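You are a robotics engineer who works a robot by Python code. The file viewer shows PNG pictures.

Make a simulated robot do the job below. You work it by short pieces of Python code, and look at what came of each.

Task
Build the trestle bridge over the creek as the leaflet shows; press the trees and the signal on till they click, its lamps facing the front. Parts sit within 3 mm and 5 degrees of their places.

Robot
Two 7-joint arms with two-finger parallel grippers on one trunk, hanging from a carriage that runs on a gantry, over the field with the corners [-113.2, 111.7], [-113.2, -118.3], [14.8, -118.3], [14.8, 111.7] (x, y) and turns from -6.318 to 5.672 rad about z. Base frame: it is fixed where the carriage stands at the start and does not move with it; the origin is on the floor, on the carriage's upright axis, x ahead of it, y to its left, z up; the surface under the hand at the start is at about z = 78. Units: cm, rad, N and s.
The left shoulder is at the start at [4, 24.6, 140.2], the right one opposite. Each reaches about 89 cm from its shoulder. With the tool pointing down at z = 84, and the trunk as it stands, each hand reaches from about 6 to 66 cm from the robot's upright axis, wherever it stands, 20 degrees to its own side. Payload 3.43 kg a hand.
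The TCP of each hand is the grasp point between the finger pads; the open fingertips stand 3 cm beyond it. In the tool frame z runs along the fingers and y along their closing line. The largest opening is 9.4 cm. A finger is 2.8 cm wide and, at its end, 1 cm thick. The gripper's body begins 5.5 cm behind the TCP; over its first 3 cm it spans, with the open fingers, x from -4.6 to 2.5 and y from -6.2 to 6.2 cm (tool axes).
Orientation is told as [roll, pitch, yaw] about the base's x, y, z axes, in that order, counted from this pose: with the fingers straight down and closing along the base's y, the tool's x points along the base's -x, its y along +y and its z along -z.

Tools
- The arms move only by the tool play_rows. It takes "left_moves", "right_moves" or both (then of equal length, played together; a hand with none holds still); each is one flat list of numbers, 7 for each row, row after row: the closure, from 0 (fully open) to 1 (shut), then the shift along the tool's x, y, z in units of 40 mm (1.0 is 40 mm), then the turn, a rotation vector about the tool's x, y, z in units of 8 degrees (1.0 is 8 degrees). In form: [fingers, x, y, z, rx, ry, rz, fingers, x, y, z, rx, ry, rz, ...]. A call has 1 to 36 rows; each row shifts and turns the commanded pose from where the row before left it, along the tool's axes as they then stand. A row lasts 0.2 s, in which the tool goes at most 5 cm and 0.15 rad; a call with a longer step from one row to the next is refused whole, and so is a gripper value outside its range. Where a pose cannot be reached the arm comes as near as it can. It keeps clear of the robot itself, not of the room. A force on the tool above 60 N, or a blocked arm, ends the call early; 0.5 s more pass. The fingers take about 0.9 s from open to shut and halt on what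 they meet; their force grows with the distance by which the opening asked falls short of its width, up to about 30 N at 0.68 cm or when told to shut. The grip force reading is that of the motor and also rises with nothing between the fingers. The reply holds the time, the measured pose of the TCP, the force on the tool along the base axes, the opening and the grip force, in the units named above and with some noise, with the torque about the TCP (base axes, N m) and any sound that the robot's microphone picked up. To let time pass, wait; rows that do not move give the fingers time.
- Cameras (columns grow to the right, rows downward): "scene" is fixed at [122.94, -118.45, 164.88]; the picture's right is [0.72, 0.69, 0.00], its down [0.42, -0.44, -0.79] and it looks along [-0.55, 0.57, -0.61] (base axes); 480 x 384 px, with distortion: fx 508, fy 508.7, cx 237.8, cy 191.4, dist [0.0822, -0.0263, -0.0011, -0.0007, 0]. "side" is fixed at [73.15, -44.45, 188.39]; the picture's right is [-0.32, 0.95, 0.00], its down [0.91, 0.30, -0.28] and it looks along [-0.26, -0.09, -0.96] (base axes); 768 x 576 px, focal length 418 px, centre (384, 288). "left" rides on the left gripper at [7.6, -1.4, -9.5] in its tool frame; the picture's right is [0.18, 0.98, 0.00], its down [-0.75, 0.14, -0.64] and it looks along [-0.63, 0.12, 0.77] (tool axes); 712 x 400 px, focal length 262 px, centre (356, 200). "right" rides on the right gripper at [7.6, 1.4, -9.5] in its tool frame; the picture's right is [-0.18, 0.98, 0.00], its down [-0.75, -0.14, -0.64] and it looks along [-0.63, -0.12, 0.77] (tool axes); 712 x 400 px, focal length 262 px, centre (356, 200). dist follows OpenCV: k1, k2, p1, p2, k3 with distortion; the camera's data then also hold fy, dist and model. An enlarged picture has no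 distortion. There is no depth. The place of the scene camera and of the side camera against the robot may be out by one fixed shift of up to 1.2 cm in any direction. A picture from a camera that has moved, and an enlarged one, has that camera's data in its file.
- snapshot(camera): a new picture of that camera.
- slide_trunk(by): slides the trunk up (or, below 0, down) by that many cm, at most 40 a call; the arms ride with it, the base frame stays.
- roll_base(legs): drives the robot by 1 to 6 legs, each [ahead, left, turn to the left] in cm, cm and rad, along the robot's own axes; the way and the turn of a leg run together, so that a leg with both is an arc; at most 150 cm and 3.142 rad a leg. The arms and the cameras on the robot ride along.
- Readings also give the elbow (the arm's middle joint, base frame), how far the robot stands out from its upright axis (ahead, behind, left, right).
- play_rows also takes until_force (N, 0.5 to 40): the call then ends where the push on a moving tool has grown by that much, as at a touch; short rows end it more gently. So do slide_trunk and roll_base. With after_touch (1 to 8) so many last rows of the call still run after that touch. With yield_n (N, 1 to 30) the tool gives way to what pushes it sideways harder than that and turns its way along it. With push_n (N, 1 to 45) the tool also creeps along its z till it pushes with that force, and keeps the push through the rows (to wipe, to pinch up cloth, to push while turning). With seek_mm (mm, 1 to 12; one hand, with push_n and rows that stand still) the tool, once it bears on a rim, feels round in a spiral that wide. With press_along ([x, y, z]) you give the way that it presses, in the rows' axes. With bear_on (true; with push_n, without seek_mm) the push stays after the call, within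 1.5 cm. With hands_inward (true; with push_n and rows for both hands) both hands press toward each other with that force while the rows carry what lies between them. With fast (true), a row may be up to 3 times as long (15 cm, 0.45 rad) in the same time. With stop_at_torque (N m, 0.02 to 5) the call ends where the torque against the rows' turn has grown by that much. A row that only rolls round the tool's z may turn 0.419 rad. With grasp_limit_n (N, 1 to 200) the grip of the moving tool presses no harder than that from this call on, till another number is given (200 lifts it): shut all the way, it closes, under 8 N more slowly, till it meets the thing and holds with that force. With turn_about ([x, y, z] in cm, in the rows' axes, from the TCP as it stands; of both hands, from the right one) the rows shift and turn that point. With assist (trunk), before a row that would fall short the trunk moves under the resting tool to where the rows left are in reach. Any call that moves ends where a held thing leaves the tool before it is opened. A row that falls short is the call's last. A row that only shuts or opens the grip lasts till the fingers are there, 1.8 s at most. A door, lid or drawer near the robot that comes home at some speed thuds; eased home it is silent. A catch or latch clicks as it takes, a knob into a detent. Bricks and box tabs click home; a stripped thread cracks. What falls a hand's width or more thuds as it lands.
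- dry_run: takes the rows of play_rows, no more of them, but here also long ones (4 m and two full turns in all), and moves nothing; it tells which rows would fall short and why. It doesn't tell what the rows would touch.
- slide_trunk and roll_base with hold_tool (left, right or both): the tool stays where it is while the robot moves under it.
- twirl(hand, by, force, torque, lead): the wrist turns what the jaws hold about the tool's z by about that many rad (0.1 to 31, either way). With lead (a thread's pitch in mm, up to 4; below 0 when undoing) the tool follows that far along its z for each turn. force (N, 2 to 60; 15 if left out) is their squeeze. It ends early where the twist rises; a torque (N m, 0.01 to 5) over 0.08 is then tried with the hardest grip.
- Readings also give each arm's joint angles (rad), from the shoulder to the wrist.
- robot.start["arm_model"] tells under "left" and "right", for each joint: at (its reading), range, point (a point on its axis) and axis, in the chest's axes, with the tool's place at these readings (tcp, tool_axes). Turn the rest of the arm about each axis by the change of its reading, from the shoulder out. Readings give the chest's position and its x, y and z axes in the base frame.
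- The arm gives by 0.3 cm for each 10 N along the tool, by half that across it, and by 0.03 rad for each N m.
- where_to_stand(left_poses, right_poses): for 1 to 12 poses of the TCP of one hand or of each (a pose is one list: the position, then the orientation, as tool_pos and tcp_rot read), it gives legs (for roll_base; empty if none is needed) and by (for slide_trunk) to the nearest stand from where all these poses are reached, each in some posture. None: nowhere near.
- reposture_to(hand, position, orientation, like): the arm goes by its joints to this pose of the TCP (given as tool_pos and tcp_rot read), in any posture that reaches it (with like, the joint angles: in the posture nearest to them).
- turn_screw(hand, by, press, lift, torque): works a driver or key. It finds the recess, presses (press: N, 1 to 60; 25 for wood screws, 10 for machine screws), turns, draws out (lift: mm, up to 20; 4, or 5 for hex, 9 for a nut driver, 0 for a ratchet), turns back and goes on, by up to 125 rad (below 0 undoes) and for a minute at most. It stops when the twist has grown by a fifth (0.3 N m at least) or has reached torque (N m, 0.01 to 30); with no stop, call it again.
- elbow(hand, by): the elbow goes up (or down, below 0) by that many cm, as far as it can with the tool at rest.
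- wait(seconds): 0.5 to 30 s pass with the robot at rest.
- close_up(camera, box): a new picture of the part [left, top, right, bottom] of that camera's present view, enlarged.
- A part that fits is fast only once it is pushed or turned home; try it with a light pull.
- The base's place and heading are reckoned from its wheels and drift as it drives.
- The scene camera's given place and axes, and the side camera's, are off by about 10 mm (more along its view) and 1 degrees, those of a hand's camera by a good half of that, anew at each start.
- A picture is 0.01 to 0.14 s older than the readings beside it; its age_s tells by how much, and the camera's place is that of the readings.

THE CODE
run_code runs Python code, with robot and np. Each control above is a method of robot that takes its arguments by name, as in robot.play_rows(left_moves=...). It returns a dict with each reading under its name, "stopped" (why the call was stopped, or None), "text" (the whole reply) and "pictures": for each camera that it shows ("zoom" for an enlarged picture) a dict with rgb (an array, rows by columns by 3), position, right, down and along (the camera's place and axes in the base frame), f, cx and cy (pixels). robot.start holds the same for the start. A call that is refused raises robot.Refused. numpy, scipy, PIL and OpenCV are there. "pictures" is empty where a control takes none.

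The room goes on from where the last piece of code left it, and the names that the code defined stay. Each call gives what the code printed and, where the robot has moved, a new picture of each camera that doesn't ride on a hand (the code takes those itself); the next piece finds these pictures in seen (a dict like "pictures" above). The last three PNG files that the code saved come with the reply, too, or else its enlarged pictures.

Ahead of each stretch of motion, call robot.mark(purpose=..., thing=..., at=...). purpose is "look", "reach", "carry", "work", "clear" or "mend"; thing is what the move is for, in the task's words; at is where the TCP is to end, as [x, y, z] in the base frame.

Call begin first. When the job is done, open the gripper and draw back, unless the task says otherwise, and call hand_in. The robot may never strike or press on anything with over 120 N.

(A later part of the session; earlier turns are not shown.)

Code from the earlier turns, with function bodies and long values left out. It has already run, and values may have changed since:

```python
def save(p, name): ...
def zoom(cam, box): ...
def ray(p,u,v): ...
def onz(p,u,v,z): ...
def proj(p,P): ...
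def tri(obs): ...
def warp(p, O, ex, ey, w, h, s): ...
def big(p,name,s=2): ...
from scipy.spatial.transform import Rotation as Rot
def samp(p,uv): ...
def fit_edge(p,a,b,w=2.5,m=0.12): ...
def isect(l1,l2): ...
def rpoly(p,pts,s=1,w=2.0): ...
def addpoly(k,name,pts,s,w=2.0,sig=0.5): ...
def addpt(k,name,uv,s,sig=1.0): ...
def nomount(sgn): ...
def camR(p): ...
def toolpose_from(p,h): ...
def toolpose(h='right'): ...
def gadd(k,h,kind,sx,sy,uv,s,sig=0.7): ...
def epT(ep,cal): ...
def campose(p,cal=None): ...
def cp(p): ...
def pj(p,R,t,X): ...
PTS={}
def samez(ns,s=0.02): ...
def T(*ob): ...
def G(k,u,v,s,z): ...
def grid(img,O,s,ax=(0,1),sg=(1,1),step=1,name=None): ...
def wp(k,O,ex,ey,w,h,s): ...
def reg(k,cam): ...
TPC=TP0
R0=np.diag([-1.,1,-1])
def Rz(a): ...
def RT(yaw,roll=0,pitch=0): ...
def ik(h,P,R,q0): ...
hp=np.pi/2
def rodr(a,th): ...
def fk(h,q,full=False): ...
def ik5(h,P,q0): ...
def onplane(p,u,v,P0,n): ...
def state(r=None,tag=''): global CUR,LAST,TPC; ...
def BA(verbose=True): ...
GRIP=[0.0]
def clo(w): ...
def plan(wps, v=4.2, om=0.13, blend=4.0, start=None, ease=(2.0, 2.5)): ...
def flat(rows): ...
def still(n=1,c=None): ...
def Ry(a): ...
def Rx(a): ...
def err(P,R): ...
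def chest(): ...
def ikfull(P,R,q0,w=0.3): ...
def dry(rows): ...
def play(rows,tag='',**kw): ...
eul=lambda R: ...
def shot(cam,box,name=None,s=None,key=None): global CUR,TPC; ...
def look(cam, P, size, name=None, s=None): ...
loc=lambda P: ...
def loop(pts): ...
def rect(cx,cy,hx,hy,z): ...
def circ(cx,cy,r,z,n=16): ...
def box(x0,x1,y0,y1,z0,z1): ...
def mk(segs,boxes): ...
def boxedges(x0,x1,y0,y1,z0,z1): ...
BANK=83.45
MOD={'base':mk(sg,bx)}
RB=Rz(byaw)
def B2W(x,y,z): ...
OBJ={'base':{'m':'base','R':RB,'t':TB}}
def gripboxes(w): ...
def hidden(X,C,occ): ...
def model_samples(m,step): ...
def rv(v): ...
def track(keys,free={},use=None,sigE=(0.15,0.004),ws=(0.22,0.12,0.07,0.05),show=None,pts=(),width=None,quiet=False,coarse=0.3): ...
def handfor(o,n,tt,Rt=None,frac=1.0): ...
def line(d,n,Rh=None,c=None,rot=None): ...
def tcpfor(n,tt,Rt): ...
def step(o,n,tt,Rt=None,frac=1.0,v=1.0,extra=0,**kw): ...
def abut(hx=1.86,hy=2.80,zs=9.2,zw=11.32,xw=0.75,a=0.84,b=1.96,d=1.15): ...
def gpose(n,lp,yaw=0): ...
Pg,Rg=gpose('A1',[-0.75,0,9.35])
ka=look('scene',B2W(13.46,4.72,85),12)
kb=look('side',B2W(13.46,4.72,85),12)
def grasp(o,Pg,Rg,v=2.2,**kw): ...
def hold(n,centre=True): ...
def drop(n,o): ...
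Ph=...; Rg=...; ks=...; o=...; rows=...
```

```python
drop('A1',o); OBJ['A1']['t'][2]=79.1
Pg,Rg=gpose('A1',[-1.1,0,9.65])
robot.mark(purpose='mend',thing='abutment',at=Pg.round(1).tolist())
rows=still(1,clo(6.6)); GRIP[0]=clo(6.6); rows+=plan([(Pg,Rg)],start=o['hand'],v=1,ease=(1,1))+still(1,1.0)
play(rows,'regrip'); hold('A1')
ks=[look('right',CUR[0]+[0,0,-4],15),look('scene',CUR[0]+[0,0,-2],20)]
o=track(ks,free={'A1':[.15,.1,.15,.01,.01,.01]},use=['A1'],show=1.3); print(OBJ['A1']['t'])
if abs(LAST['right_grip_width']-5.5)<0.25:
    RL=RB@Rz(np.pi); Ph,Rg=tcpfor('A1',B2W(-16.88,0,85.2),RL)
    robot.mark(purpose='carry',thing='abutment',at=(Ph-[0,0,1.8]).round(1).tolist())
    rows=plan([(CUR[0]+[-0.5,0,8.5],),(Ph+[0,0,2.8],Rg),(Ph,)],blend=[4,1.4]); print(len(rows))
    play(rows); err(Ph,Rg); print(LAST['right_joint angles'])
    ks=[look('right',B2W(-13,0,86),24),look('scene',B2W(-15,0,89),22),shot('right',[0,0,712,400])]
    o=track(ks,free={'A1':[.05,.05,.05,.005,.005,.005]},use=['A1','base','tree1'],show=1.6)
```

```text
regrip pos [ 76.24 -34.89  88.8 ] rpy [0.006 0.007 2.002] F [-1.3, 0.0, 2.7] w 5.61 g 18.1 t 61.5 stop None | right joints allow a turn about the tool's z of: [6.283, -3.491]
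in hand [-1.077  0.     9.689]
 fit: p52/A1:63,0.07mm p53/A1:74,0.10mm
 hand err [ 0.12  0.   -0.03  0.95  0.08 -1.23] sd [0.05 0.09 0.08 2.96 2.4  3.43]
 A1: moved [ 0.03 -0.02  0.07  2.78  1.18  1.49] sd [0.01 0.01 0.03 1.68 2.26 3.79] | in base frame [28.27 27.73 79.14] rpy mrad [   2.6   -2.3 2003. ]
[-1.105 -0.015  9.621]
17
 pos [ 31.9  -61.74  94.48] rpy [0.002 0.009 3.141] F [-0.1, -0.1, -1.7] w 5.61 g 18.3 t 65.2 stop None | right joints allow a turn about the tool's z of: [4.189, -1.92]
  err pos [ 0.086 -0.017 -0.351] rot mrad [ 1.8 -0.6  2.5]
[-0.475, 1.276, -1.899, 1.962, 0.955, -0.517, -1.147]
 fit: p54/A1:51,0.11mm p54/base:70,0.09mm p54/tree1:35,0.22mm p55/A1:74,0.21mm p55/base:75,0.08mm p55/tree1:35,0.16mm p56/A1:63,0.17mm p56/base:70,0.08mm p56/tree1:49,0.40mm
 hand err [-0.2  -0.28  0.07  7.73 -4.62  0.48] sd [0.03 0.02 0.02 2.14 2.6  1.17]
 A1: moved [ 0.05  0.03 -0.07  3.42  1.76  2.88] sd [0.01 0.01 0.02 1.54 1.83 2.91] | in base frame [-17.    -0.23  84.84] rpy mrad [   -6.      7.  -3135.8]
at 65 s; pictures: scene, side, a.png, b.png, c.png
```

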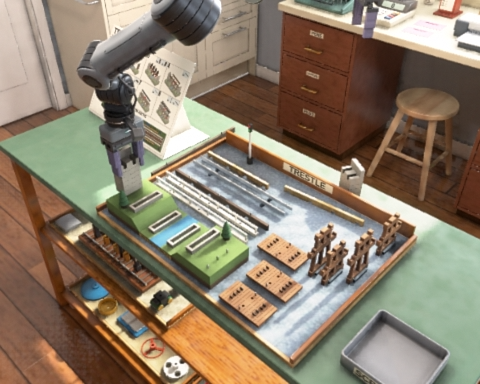

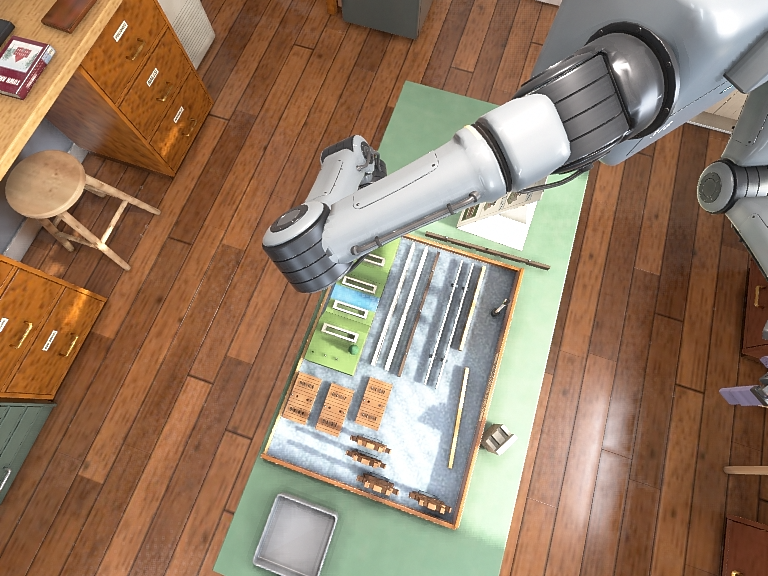

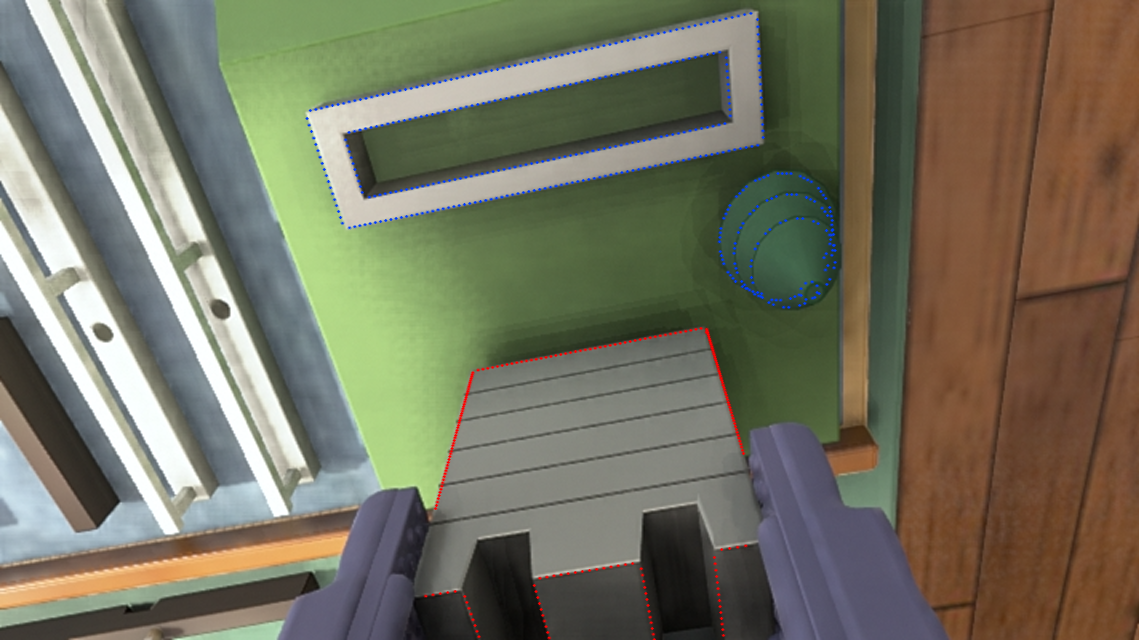

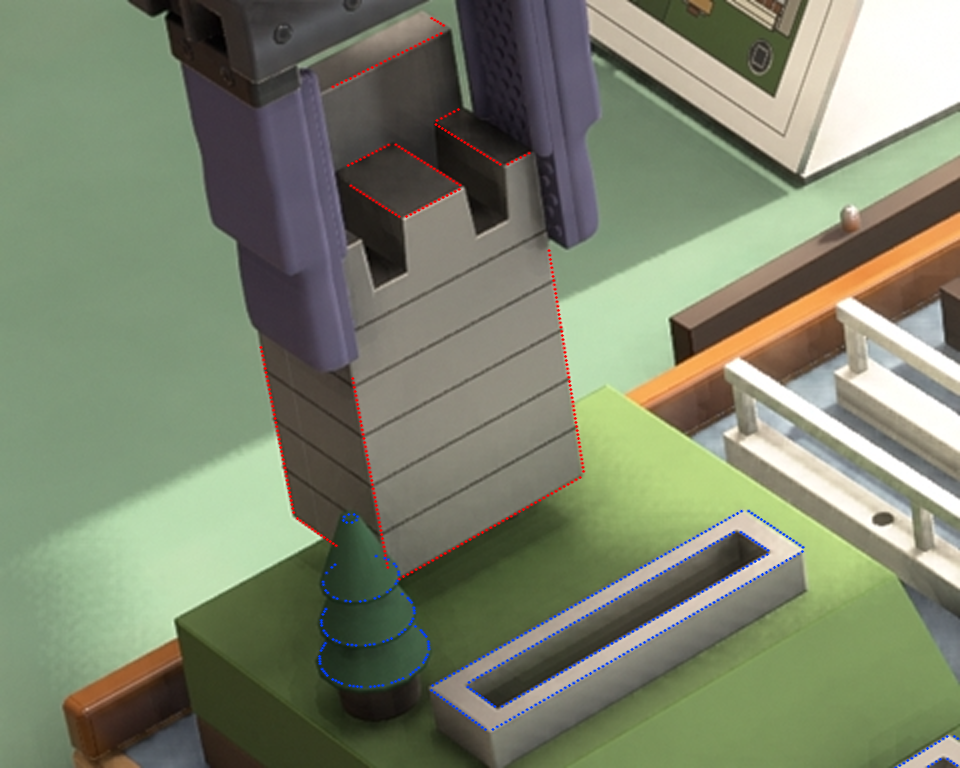

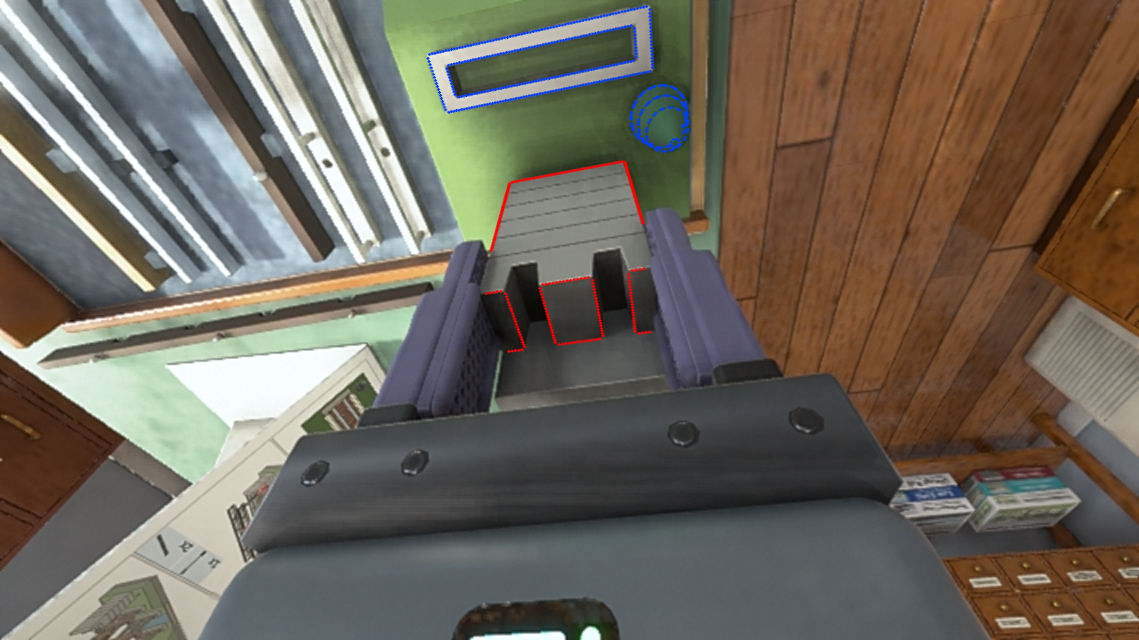

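```python
def insert(o,n,tt,Rt,zlat,over=0.25,force=4,dz=0.35,frac=1.0,**kw):
    tt=np.array(tt,float); P,R=handfor(o,n,[tt[0],tt[1],zlat],Rt,frac)
    rows=plan([(P,R)],start=o['hand'],v=1.0,om=0.02,ease=(1,1)); d=zlat-tt[2]+over
    rows+=line([0,0,-d],int(np.ceil(d/dz)),R)
    return play(rows,'insert',until_force=force,**kw)
def state(r=None,tag=''):
    global CUR,TPC,LAST
    p=robot.snapshot(camera='right')['pictures']['right']; CUR=toolpose_from(p,'right'); TPC={'right':CUR,'left':TPC['left']}
    e=Rot.from_matrix(CUR[1]@R0).as_euler('xyz'); s=f"{tag} pos {np.round(CUR[0],2)} rpy {np.round(e,3)}"
    if r is not None:
        LAST=r; s+=f" F {r['right_contact_force']} M {r['right_moment']} w {r['right_grip_width']} g {r['right_grasp_force']} t {r['clock']}"
        extra=[l[:110] for l in r['text'].split('\n') if not any(l.startswith(x) for x in ('clock','left_','right_','trunk','robot x','stands','chest','at ','right joints allow'))]
        if extra: s+=' | '+' / '.join(extra)
    print(s)
insert(o,'A1',B2W(-16.88,0,83.42),RL,84.8)
ks=[look('right',B2W(-13,0,86),24),look('scene',B2W(-15,0,89),22)]
o=track(ks,free={'A1':[.05,.05,.05,.005,.005,.005]},use=['A1','base','tree1'],show=1.6)
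```

```text
insert pos [ 31.93 -61.46  93.24] rpy [0.008 0.002 3.132] F [0.4, -0.5, -3.0] M [-0.01, -0.03, 0.01] w 5.61 g 17.7 t 67.3 | stopped in row 7 (right hand): the force on the tool changed by as much as was asked; the commanded pose now l
 fit: p57/A1:54,0.06mm p57/base:70,0.06mm p57/tree1:44,0.21mm p58/A1:71,0.06mm p58/base:75,0.10mm p58/tree1:37,0.18mm
 hand err [-0.08 -0.27  0.01  2.16  0.22 -0.79] sd [0.02 0.02 0.03 2.43 2.68 1.36]
 A1: moved [ 0.01 -0.02 -0.03 -2.16  0.41  1.4 ] sd [0.01 0.01 0.03 1.73 2.08 3.07] | in base frame [-16.97  -0.04  83.52] rpy mrad [   4.1   -4.2 3138.3]
at 67 s; pictures: scene, side, a.png, b.png
```

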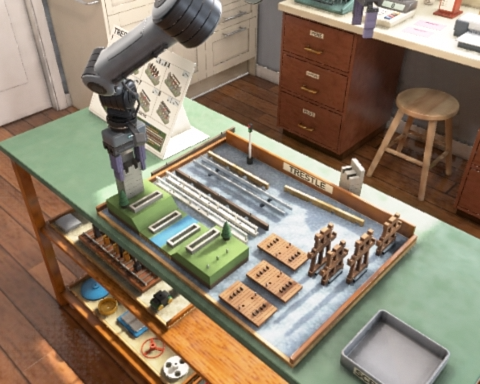

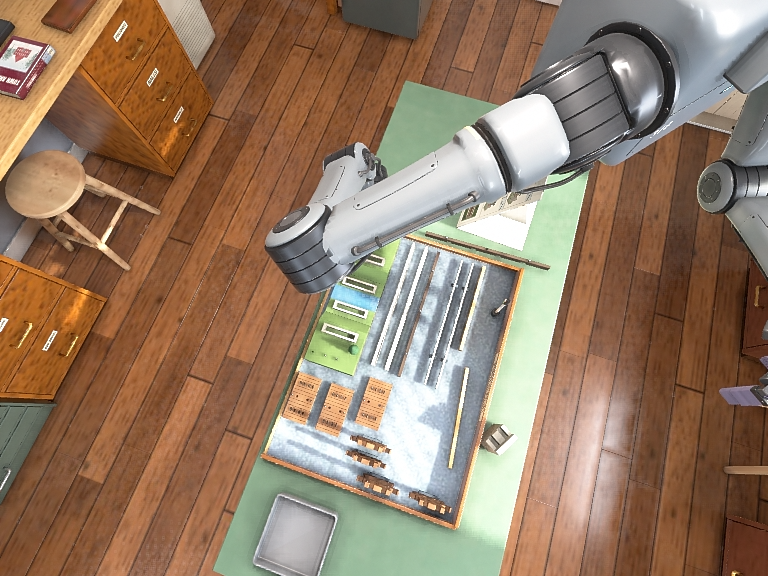

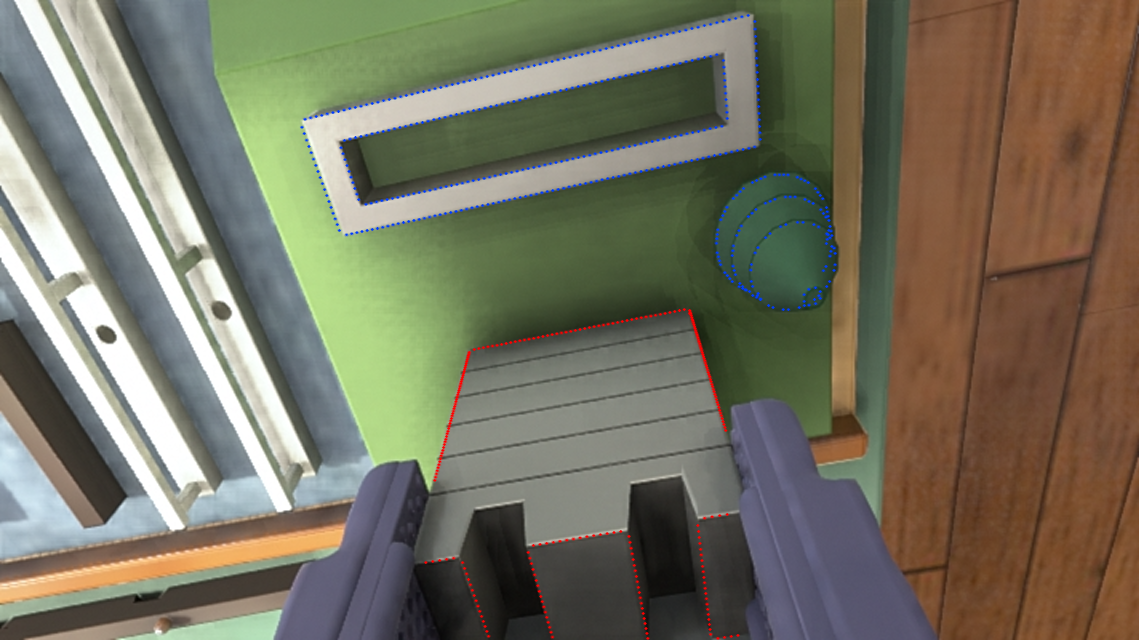

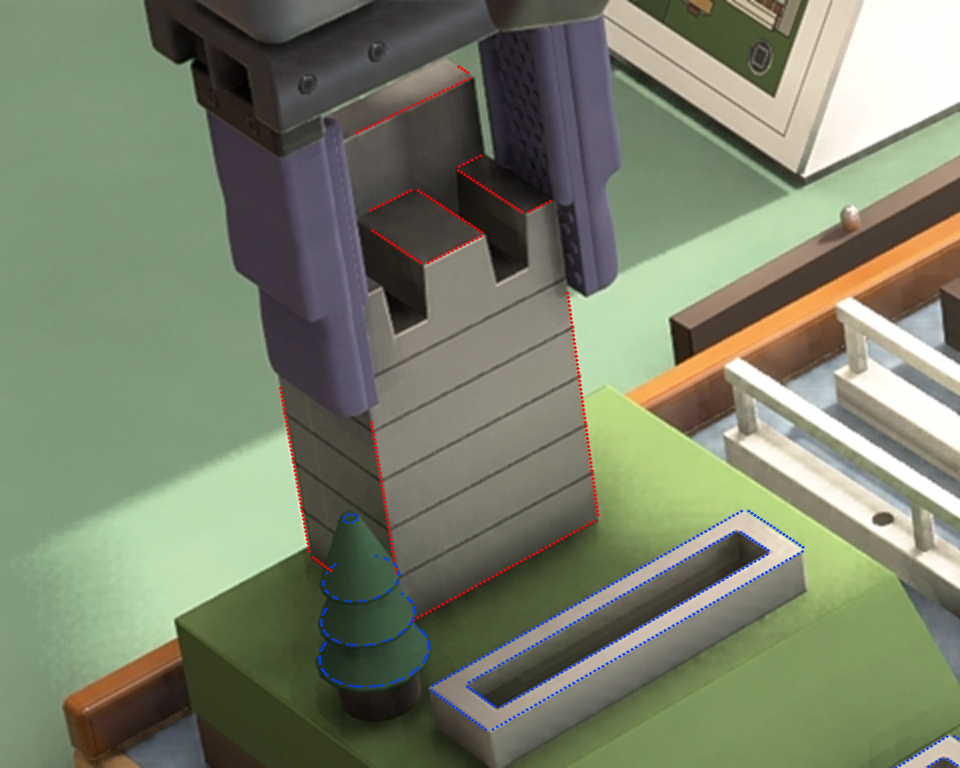

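```python
drop('A1',o)
robot.mark(purpose='clear',thing='abutment',at=(CUR[0]+[0,0,7]).round(1).tolist())
play(still(1,clo(7.2)),'open')
Pg,Rg=gpose('A2',[-1.1,0,9.65]); Ph=Pg+[0,0,5.8]
robot.mark(purpose='reach',thing='abutment',at=Pg.round(1).tolist())
rows=plan([(CUR[0]+[0,0,7.5],),(Ph+[0,0,3.5],Rg),(Ph,)],blend=[2.5,3],om=0.145); print(len(rows))
play(rows); err(Ph,Rg); print(LAST['right_joint angles'])
ka=look('scene',B2W(-15,0,89),20); kb=look('side',B2W(-15,0,89),20)
o2=track([ka,kb],free={'A1':[.1,.1,.1,.01,.01,.02]},use=['base','A1'])
ks=[look('right',OBJ['A2']['t']+[0,0,7],16),look('scene',OBJ['A2']['t']+[0,0,8],20)]
o=track(ks,free={'A2':[.05,.05,.03,0,0,.01]},use=['A2'],show=1.2)
```

```text
open pos [ 31.91 -61.46  93.24] rpy [0.008 0.002 3.132] F [-0.5, -0.7, -0.3] M [0.0, 0.01, 0.03] w 7.21 g 0.1 t 67.8
20
 pos [ 69.28 -19.63  93.52] rpy [-0.001 -0.006  1.022] F [0.7, -1.2, -1.0] M [0.0, 0.01, -0.03] w 7.21 g 0.1 t 72.3
  err pos [-0.013 -0.174  0.149] rot mrad [ 4.4 -4.1 -0. ]
[0.476, 1.072, -0.97, 1.604, -1.14, -0.454, 1.717]
 fit: p59/base:70,0.10mm p59/A1:136,0.13mm p60/base:95,0.06mm p60/A1:144,0.13mm
 hand err [0. 0. 0. 0. 0. 0.] sd [0.15 0.15 0.15 4.   4.   4.  ]
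 A1: moved [-0.04 -0.01 -0.06 -4.22  3.6  -3.24] sd [0.01 0.01 0.01 1.03 1.26 2.08] | in base frame [-16.93  -0.02  83.46] rpy mrad [  -0.1   -0.6 3135. ]
 fit: p61/A2:105,0.05mm p62/A2:83,0.09mm
 hand err [ 0.1   0.11 -0.13 -0.46  0.62  1.9 ] sd [0.03 0.04 0.03 1.82 1.81 3.1 ]
 A2: moved [ 0.    0.01  0.01  0.   -0.    4.  ] sd [0.02 0.03 0.02 0.   0.   2.69] | in base frame [22.25 43.17 77.93] rpy mrad [   0.     0.  1024.3]
at 72 s; pictures: scene, side, a.png, b.png
```

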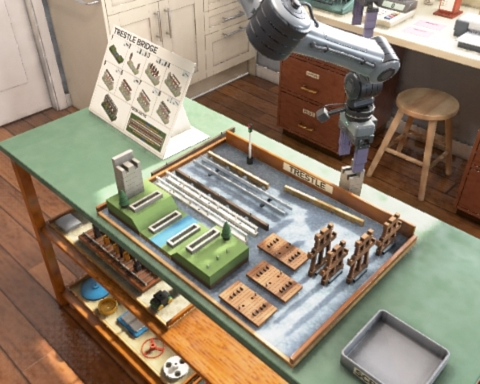

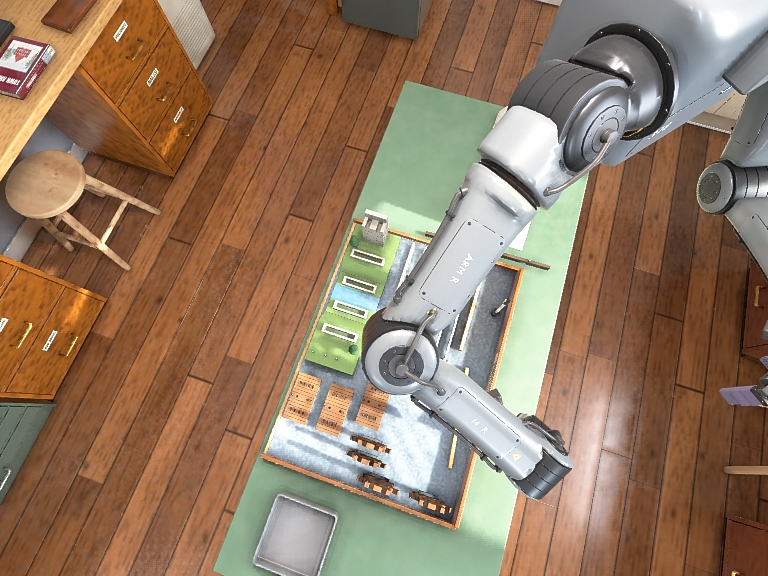

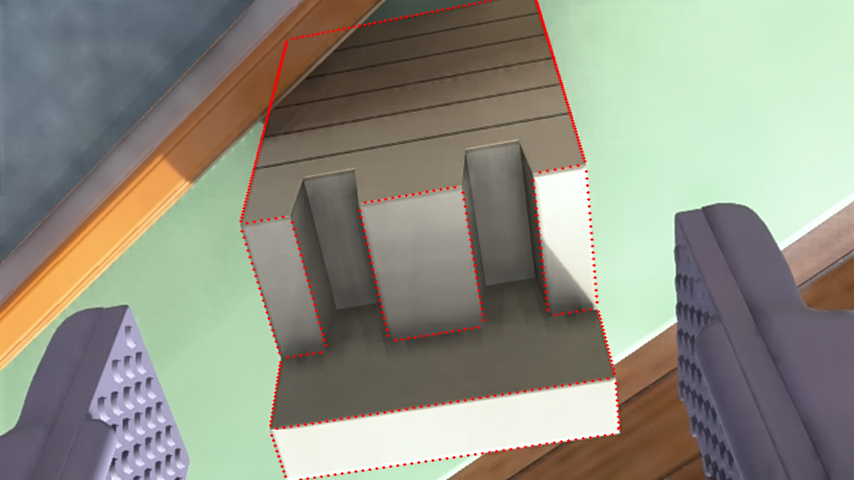

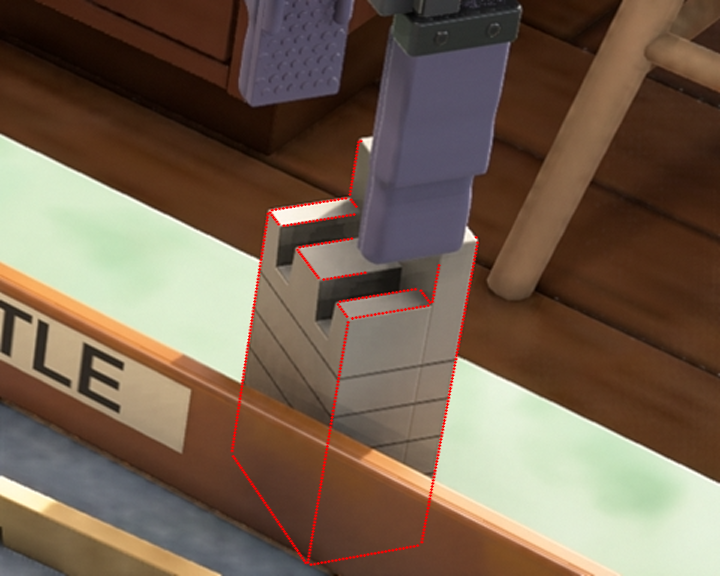

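```python
Pg,Rg=gpose('A2',[-1.1,0,9.65])
grasp(o,Pg,Rg); hold('A2')
ks=[look('right',CUR[0]+[0,0,-4],15),look('scene',CUR[0]+[0,0,-2],20)]
o=track(ks,free={'A2':[.15,.1,.15,.01,.01,.01]},use=['A2'],show=1.3); print(OBJ['A2']['t'])
if abs(LAST['right_grip_width']-5.5)<0.25:
    Ph,Rg=tcpfor('A2',B2W(16.88,0,85.25),RB)
    robot.mark(purpose='carry',thing='abutment',at=(Ph-[0,0,1.8]).round(1).tolist())
    rows=plan([(CUR[0]+[0,0.3,11],),(Ph+[0.5,0,5],Rg),(Ph,)],blend=[4,2]); print(len(rows))
    play(rows); err(Ph,Rg); print(LAST['right_joint angles'])
    ks=[look('right',B2W(13,0,86),24),look('scene',B2W(15,0,89),22)]
    o=track(ks,free={'A2':[.05,.05,.05,.005,.005,.005]},use=['A2','base','tree2'],show=1.6)
```

```text
grip pos [ 69.34 -19.51  87.54] rpy [-0.001  0.003  1.02 ] F [0.0, -0.1, 0.4] M [-0.03, -0.04, 0.01] w 5.59 g 18.5 t 75.7
in hand [-1.154  0.     9.609]
 fit: p63/A2:56,0.05mm p64/A2:43,0.07mm
 hand err [ 0.02  0.08  0.08 -0.16  1.25 -0.54] sd [0.06 0.1  0.08 3.57 3.06 3.56]
 A2: moved [-0.1  -0.   -0.07 -2.15  1.61 -4.26] sd [0.02 0.02 0.03 2.09 2.38 4.33] | in base frame [22.28 43.12 77.94] rpy mrad [  -1.2    2.4 1019.5]
[-1.053 -0.002  9.677]
16
 pos [ 63.6  -61.65  95.1 ] rpy [-0.002  0.003  0.003] F [0.7, 0.1, -1.8] M [0.0, 0.03, 0.04] w 5.59 g 18.4 t 79.4
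  err pos [0.091 0.057 0.174] rot mrad [-3.9  1.6  3.4]
[-0.035, 1.744, -1.635, 1.719, 0.096, 0.028, 2.45]
 fit: p65/A2:48,0.05mm p65/base:63,0.06mm p65/tree2:44,0.23mm p66/A2:102,0.12mm p66/base:142,0.05mm
 hand err [ 0.06 -0.24 -0.13  2.63 -0.36 -0.39] sd [0.02 0.02 0.03 2.09 2.14 1.33]
 A2: moved [ 0.02 -0.01 -0.03 -0.5  -0.22  0.42] sd [0.01 0.01 0.03 1.83 1.92 2.38] | in base frame [17.03 -0.2  85.27] rpy mrad [-1.8  1.1  3.4]
at 79 s; pictures: scene, side, a.png, b.png
```

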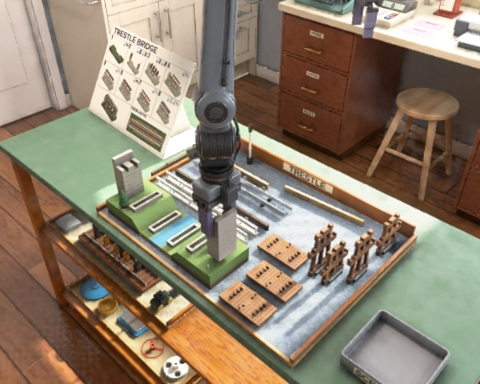

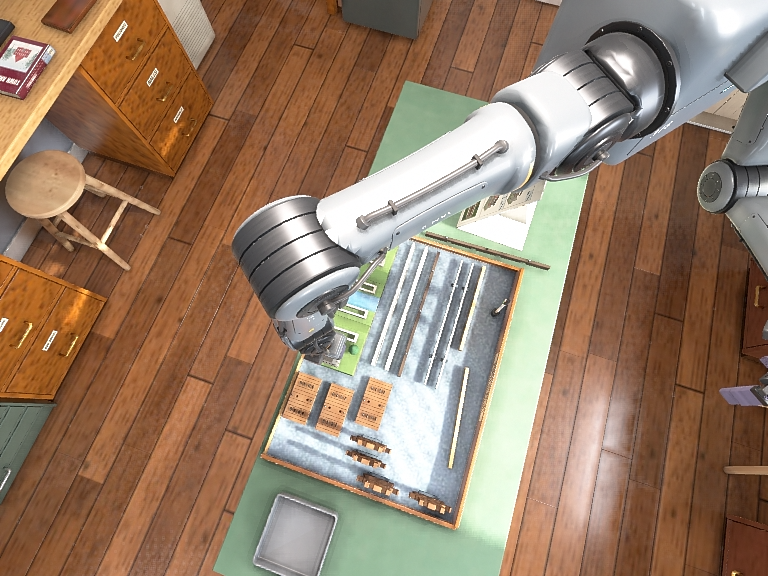

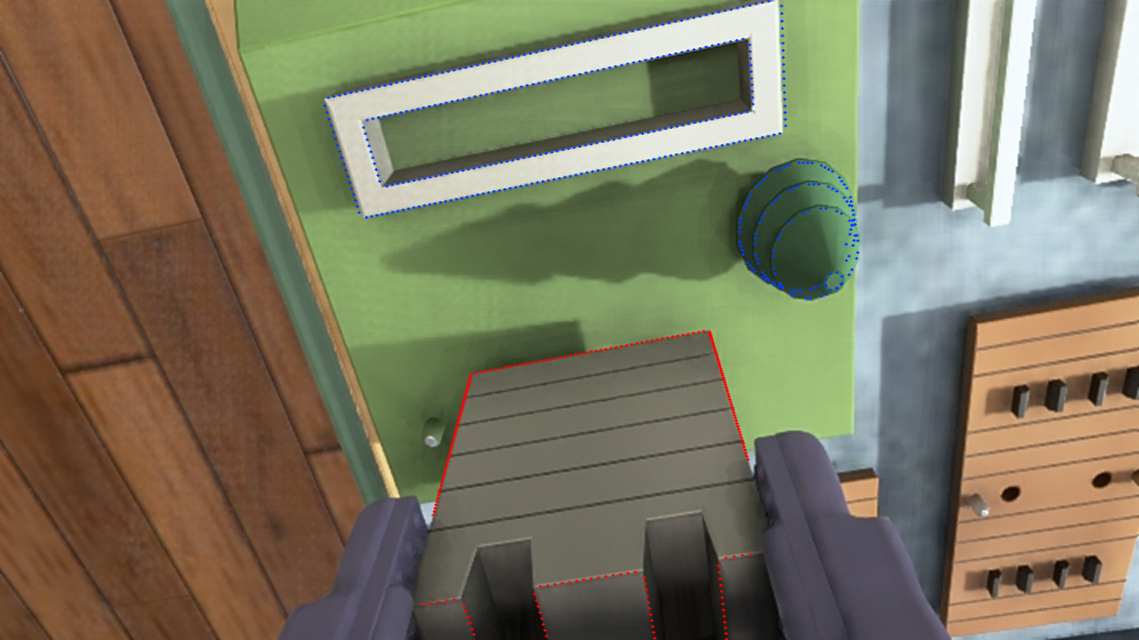

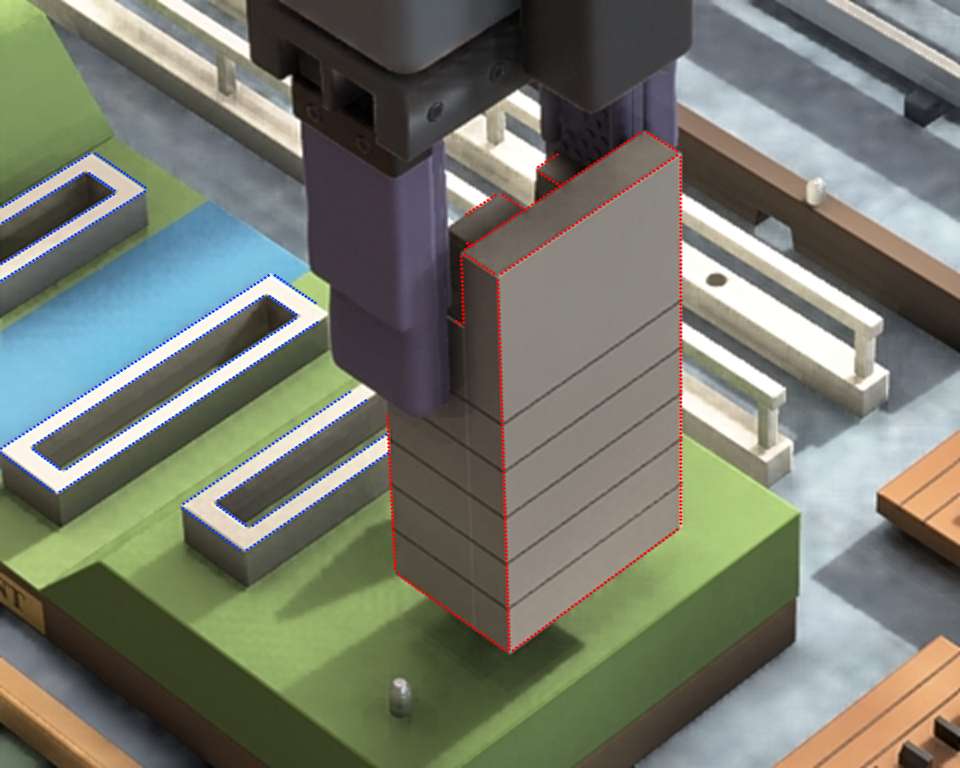

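```python
insert(o,'A2',B2W(16.91,0,83.44),RB,84.9)
ks=[look('right',B2W(13,0,86),24),look('scene',B2W(15,0,89),22)]
o=track(ks,free={'A2':[.05,.05,.05,.005,.005,.005]},use=['A2','base','tree2'])
def prism(prof,h,axis=0,skip=()):
    # profile loop in (u,z), extruded +-h along axis 0 (u=y) or axis 1 (u=x)
    P=lambda s,u,z:(s*h,u,z) if axis==0 else (u,s*h,z); s=[]
    for i,(a,b) in enumerate(zip(prof,prof[1:]+prof[:1])):
        if i not in skip: s+=[(P(1,*a),P(1,*b)),(P(-1,*a),P(-1,*b))]
        s.append((P(-1,*a),P(1,*a)))
    return s
def bentm(H,h=0.5):
    sym=lambda p:p+[(-u,z) for u,z in p[::-1]]
    cap=sym([(-2.81,H-1.57),(-2.81,H),(-1.95,H),(-1.84,H-.72),(-0.97,H-.72),(-0.87,H)])
    zt=H-3.7; beam=sym([(-4.8,zt-1.62),(-4.8,zt),(-4.5,zt),(-4.38,zt-.72),(-3.5,zt-.72),(-3.38,zt)])
    sill=sym([(-3.73,0),(-3.73,1.57)])
    bx=[box(-h,h,-2.81,2.81,H-1.57,H-.72),box(-h,h,-.87,.87,H-1,H),box(-h,h,-4.8,4.8,zt-1.62,zt-.72),box(-h,h,-3.38,3.38,zt-1,zt),box(-h,h,-3.73,3.73,0,1.57),box(-.42,.42,-.35,.35,0,H-1)]
    for s in (1,-1):
        bx+=[box(-h,h,*sorted((s*1.95,s*2.81)),H-1,H),box(-h,h,*sorted((s*4.5,s*4.8)),zt-1,zt)]
        for i in range(5):
            z0,z1=1.5+(H-3)*i/5,1.5+(H-3)*(i+1)/5; y=3.1-(3.1-2.25)*(i+.5)/5; bx.append(box(-.42,.42,s*y-.42,s*y+.42,z0,z1))
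    return mk(prism(cap,h)+prism(beam,h)+prism(sill,h),bx)
HT=11.93; HS=HT-2.81
MOD['bentT']=bentm(HT); MOD['bentS']=bentm(HS)
for b,m in (('B1','bentT'),('B2','bentS'),('B3','bentT'),('B4','bentS')):
    c=np.mean([PTS[f'{b}m{i}'] for i in range(4)],0); OBJ[b]={'m':m,'R':RB.copy(),'t':c-[0,0,HT if m=='bentT' else HS]}; print(b,OBJ[b]['t'])
ks=[look('scene',[85,-40,85],22),look('side',[85,-39,85],30)]
o2=track(ks,free={b:[.1,.1,.1,0,0.005,.01] for b in ('B1','B2','B3','B4')},use=['B1','B2','B3','B4'],show=2.4,coarse=0,ws=(.08,.06,.05))
```

```text
insert pos [ 63.61 -61.61  93.27] rpy [ 0.001 -0.002  0.003] F [-0.1, -0.7, -2.0] M [-0.08, 0.08, 0.0] w 5.59 g 18.1 t 81.3 | stopped in row 6 (right hand): the force on the tool changed by as much as was asked; the commanded pose now l
 fit: p67/A2:56,0.05mm p67/base:69,0.05mm p67/tree2:39,0.23mm p68/A2:104,0.10mm p68/base:135,0.05mm
 hand err [-0.07 -0.07 -0.04  3.99  2.34  0.39] sd [0.02 0.02 0.03 2.12 2.18 1.32]
 A2: moved [-0.01  0.   -0.01  0.84  1.86 -0.05] sd [0.01 0.01 0.03 1.69 1.96 2.38] | in base frame [16.93  0.05 83.51] rpy mrad [3.9 1.1 4.1]
B1 [ 80.3   -45.799  79.144]
B2 [ 83.917 -45.785  79.1  ]
B3 [ 87.731 -41.606  79.166]
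B4 [ 87.718 -29.372  79.196]
 fit: p69/B1:178,0.19mm p69/B2:185,0.18mm p69/B3:184,0.18mm p69/B4:175,0.19mm p70/B1:197,0.12mm p70/B2:192,0.15mm p70/B3:204,0.15mm p70/B4:199,0.15mm
 hand err [0. 0. 0. 0. 0. 0.] sd [0.15 0.15 0.15 4.   4.   4.  ]
 B1: moved [-0.   -0.05 -0.05 -0.    0.21  0.8 ] sd [0.01 0.01 0.01 0.   0.79 1.16] | in base frame [32.65 15.82 79.09] rpy mrad [0.  0.2 0.8]
 B2: moved [ 0.01 -0.06 -0.01 -0.   -0.64  0.13] sd [0.01 0.01 0.01 0.   1.02 1.14] | in base frame [36.28 15.82 79.09] rpy mrad [-0.  -0.6  0.1]
 B3: moved [ 0.   -0.02 -0.05 -0.   -0.49  1.21] sd [0.01 0.01 0.01 0.   0.71 1.12] | in base frame [40.1  20.04 79.12] rpy mrad [-0.  -0.5  1.2]
 B4: moved [ 0.   -0.   -0.06  0.   -0.56 -0.79] sd [0.01 0.01 0.01 0.   0.97 1.11] | in base frame [40.1  32.29 79.13] rpy mrad [ 0.  -0.6 -0.8]
at 81 s; pictures: scene, side, a.png, b.png
```

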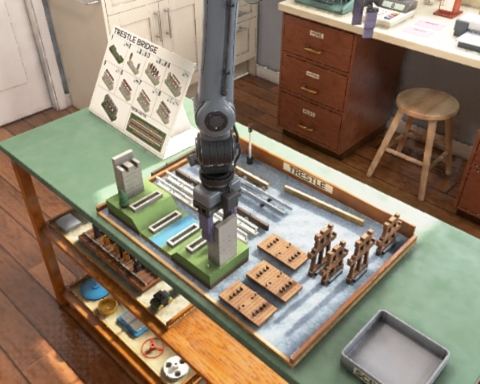

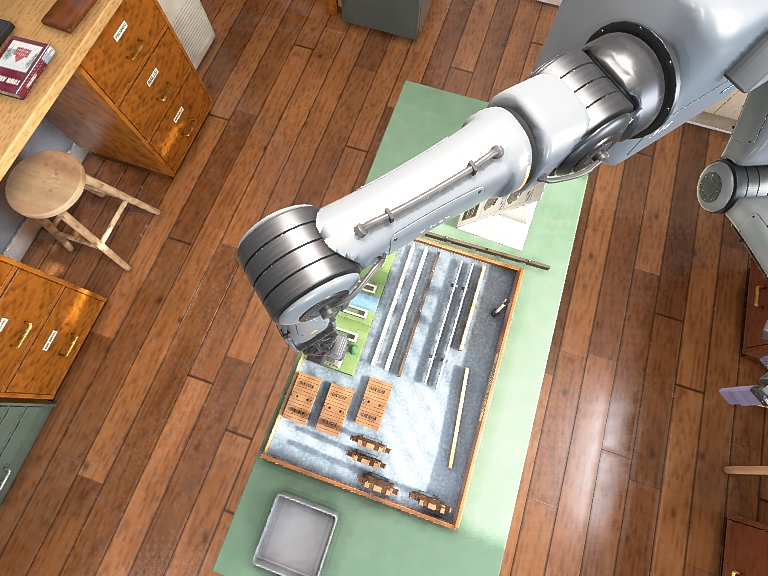

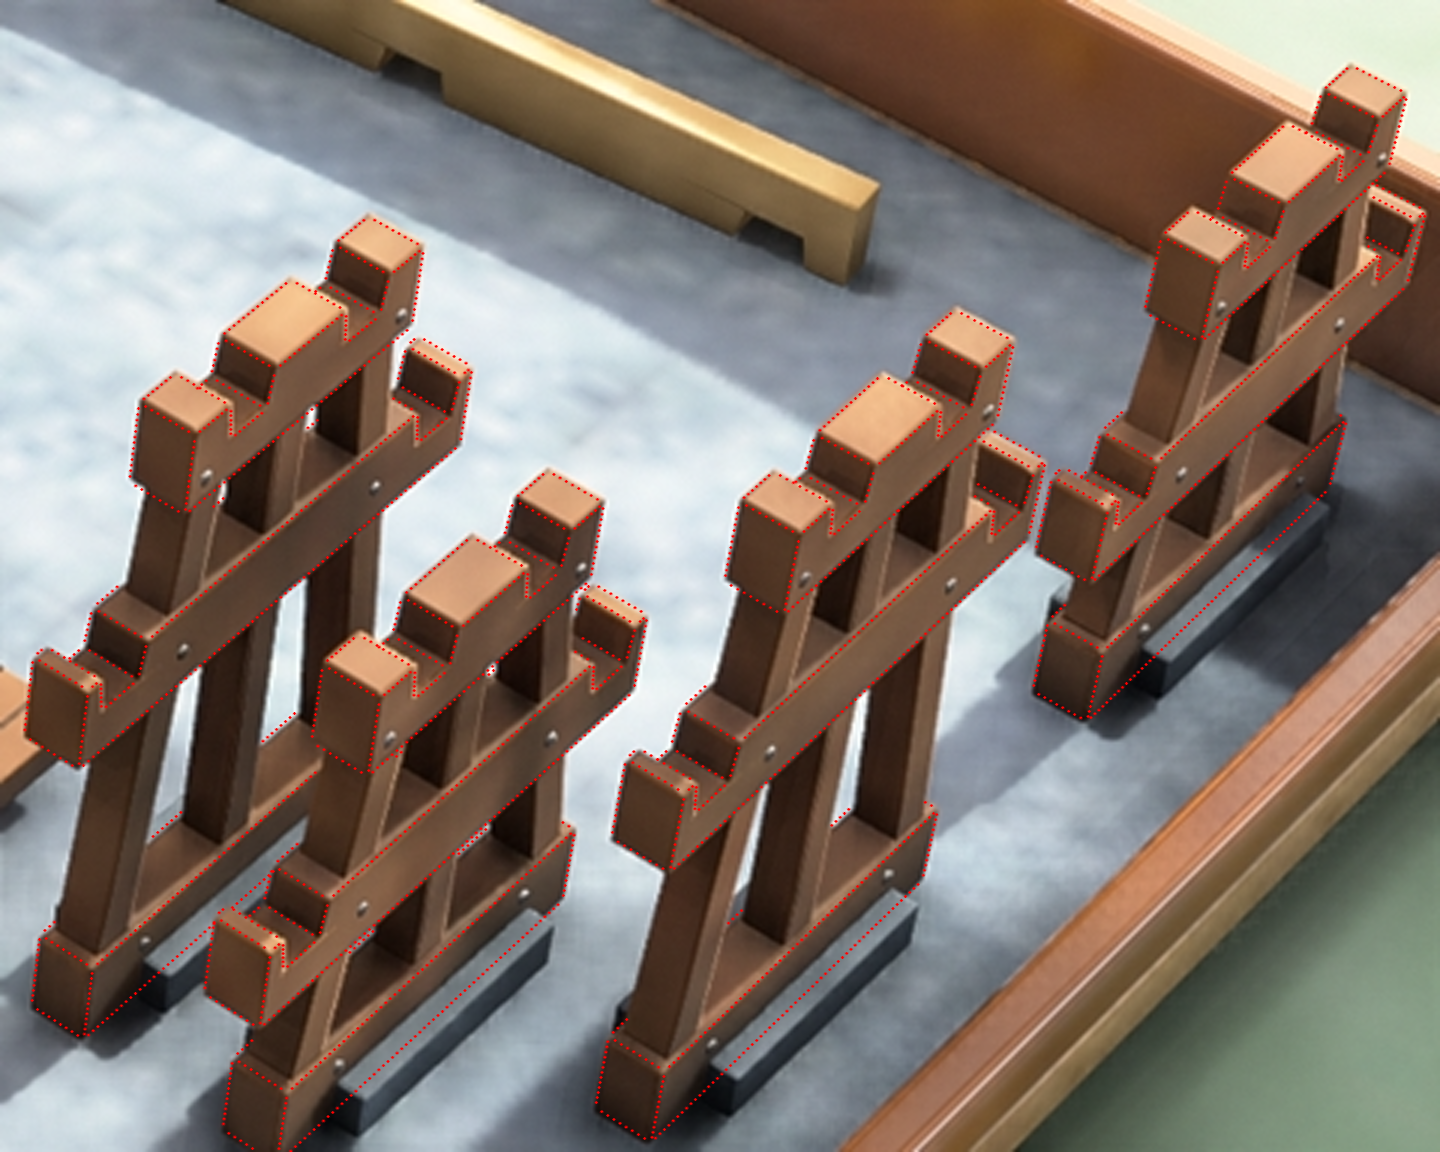

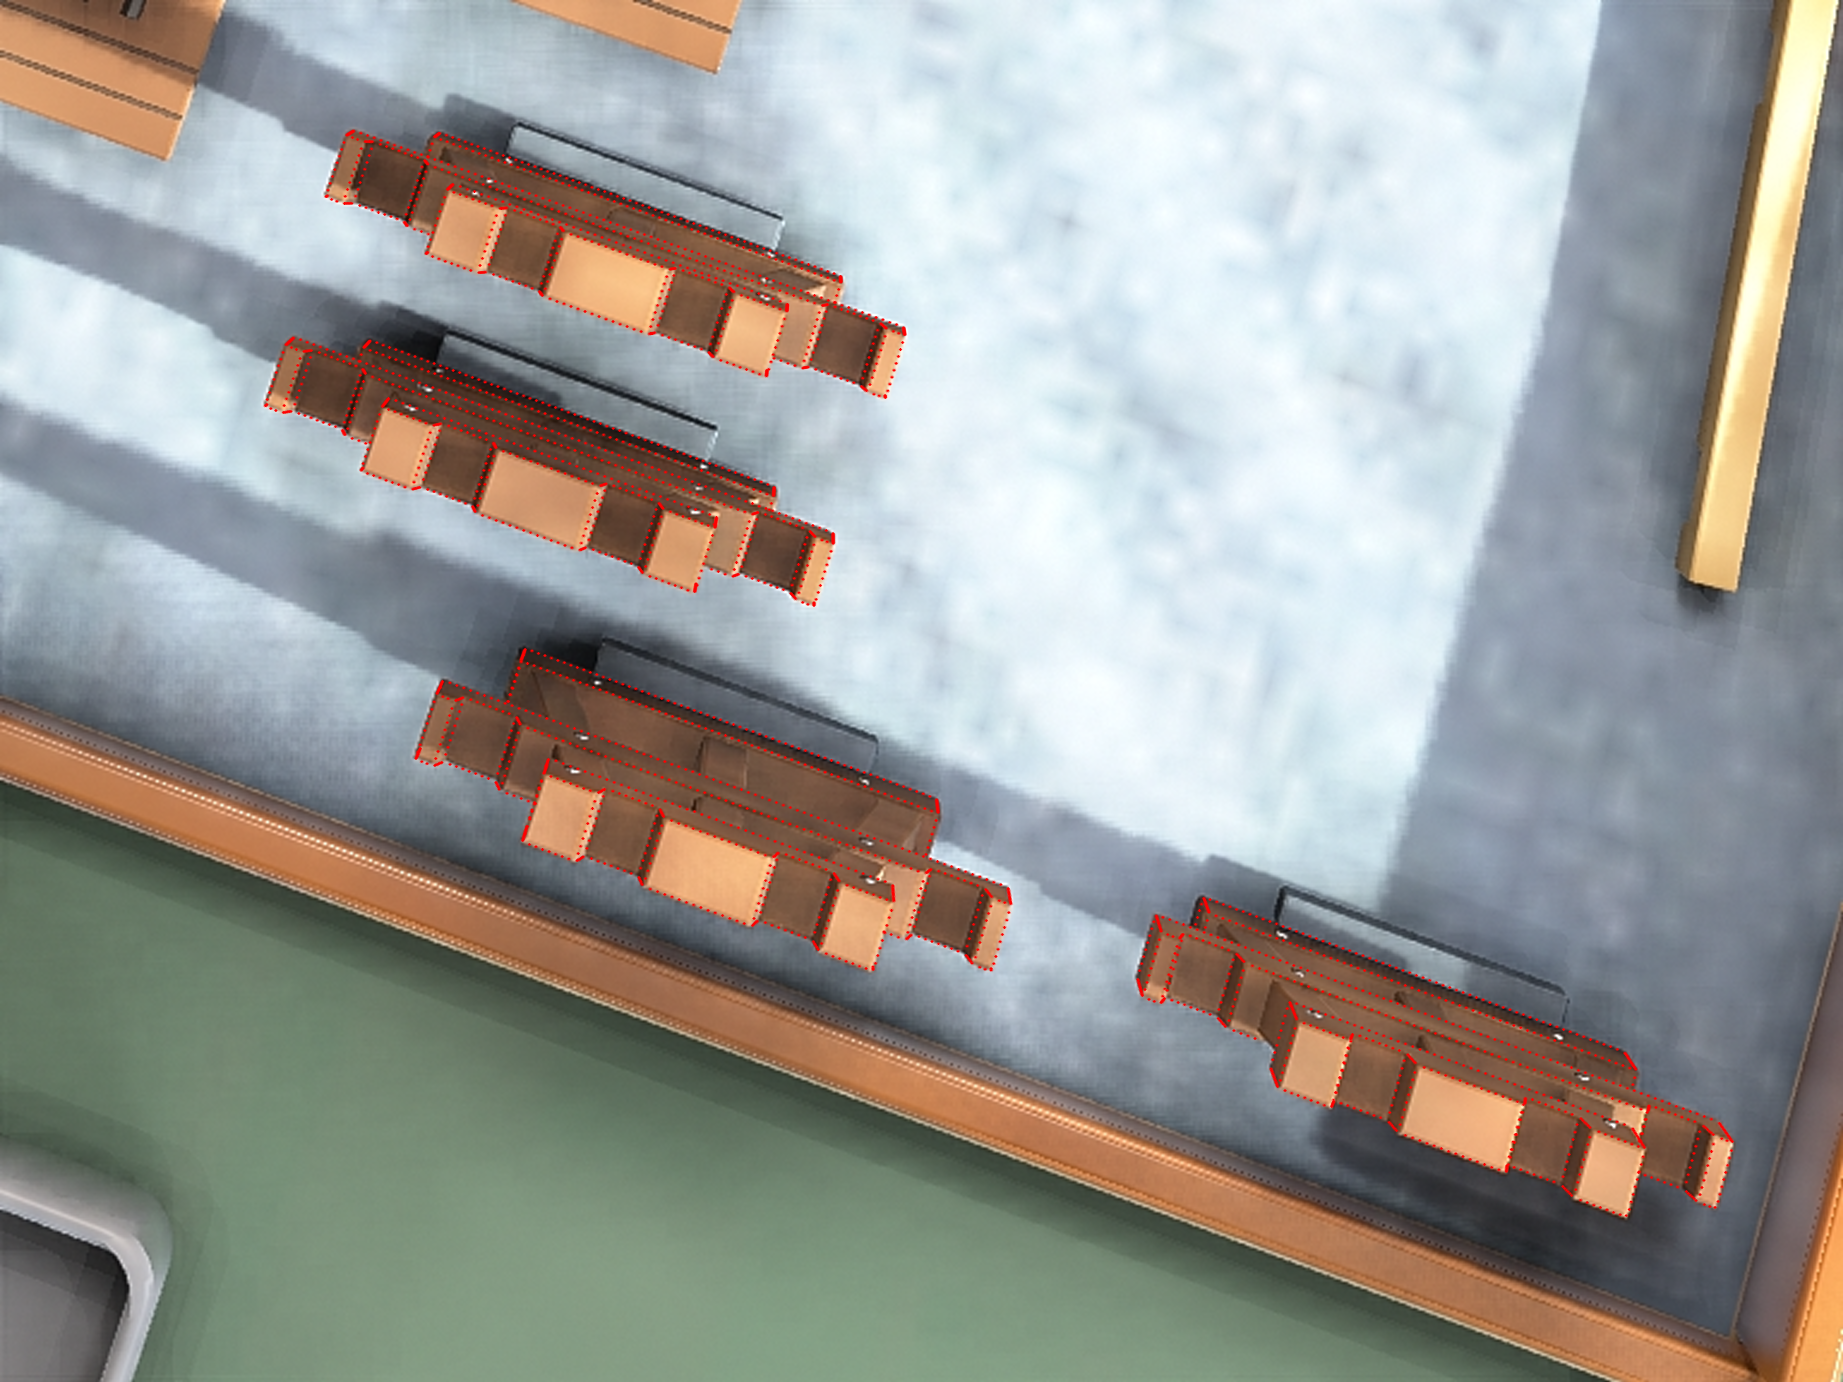

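```python
drop('A2',o)
robot.mark(purpose='clear',thing='abutment',at=(CUR[0]+[0,0,7]).round(1).tolist())
play(still(1,clo(7.2)),'open')
HB={'B1':HT,'B2':HS,'B3':HT,'B4':HS}
def reach_bent(b,lift,others=()):
    global o
    Pg,Rg=gpose(b,[0,0,HB[b]+0.6],hp); Ph=Pg+[0,0,3.3]
    robot.mark(purpose='reach',thing='bent',at=Pg.round(1).tolist())
    zt=max(CUR[0][2]+lift,Ph[2]+3)
    rows=plan([([CUR[0][0],CUR[0][1],zt],),([Ph[0],Ph[1],max(Ph[2]+3,zt-3)],Rg,clo(2.5)),(Ph,)],blend=[2.0,2.5],om=0.145); print(len(rows))
    play(rows); err(Ph,Rg); print(LAST['right_joint angles'])
    ks=[look('right',OBJ[b]['t']+[0,0,HB[b]-4],20),look('scene',OBJ[b]['t']+[0,0,7],20)]
    o=track(ks,free={b:[.02,.05,.02,0,0.005,.005]},use=[b,*others],show=1.5)
reach_bent('B1',7.5,['B2','B3'])
ka=look('scene',B2W(15,0,89),20); kb=look('side',B2W(15,0,89),20)
o2=track([ka,kb],free={'A2':[.1,.1,.1,.01,.01,.02]},use=['base','A2'])
```

```text
open pos [ 63.67 -61.54  93.22] rpy [ 0.002 -0.     0.004] F [1.0, 0.3, -0.3] M [-0.05, 0.0, 0.01] w 7.2 g 0.1 t 82.1
16
 pos [ 80.27 -45.94  95.07] rpy [0.002 0.    1.571] F [0.4, 0.3, -0.3] M [-0.01, 0.03, 0.02] w 2.48 g 0.0 t 85.7
  err pos [-0.034 -0.094  0.143] rot mrad [-0.4  1.6 -2.5]
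[-0.038, 1.515, -0.819, 1.401, -0.717, 0.073, 0.78]
 fit: p71/B1:161,0.12mm p71/B2:109,0.09mm p71/B3:99,0.18mm p72/B1:145,0.15mm p72/B2:174,0.21mm p72/B3:115,0.21mm
 hand err [ 0.05 -0.05 -0.13  6.9  -2.    0.83] sd [0.01 0.02 0.02 1.51 0.93 1.07]
 B1: moved [ 0.01  0.   -0.01 -0.   -0.44  1.22] sd [0.01 0.01 0.01 0.   0.98 1.35] | in base frame [32.66 15.83 79.08] rpy mrad [ 0.  -0.2  2. ]
 fit: p73/base:131,0.05mm p73/A2:105,0.09mm p74/base:37,0.28mm p74/A2:24,0.32mm
 hand err [0. 0. 0. 0. 0. 0.] sd [0.15 0.15 0.15 4.   4.   4.  ]
 A2: moved [-0.07  0.06 -0.13 -2.15  2.54 -0.71] sd [0.02 0.02 0.02 2.62 2.39 2.54] | in base frame [16.86  0.11 83.38] rpy mrad [1.8 3.6 3.4]
at 86 s; pictures: scene, side, a.png, b.png
```

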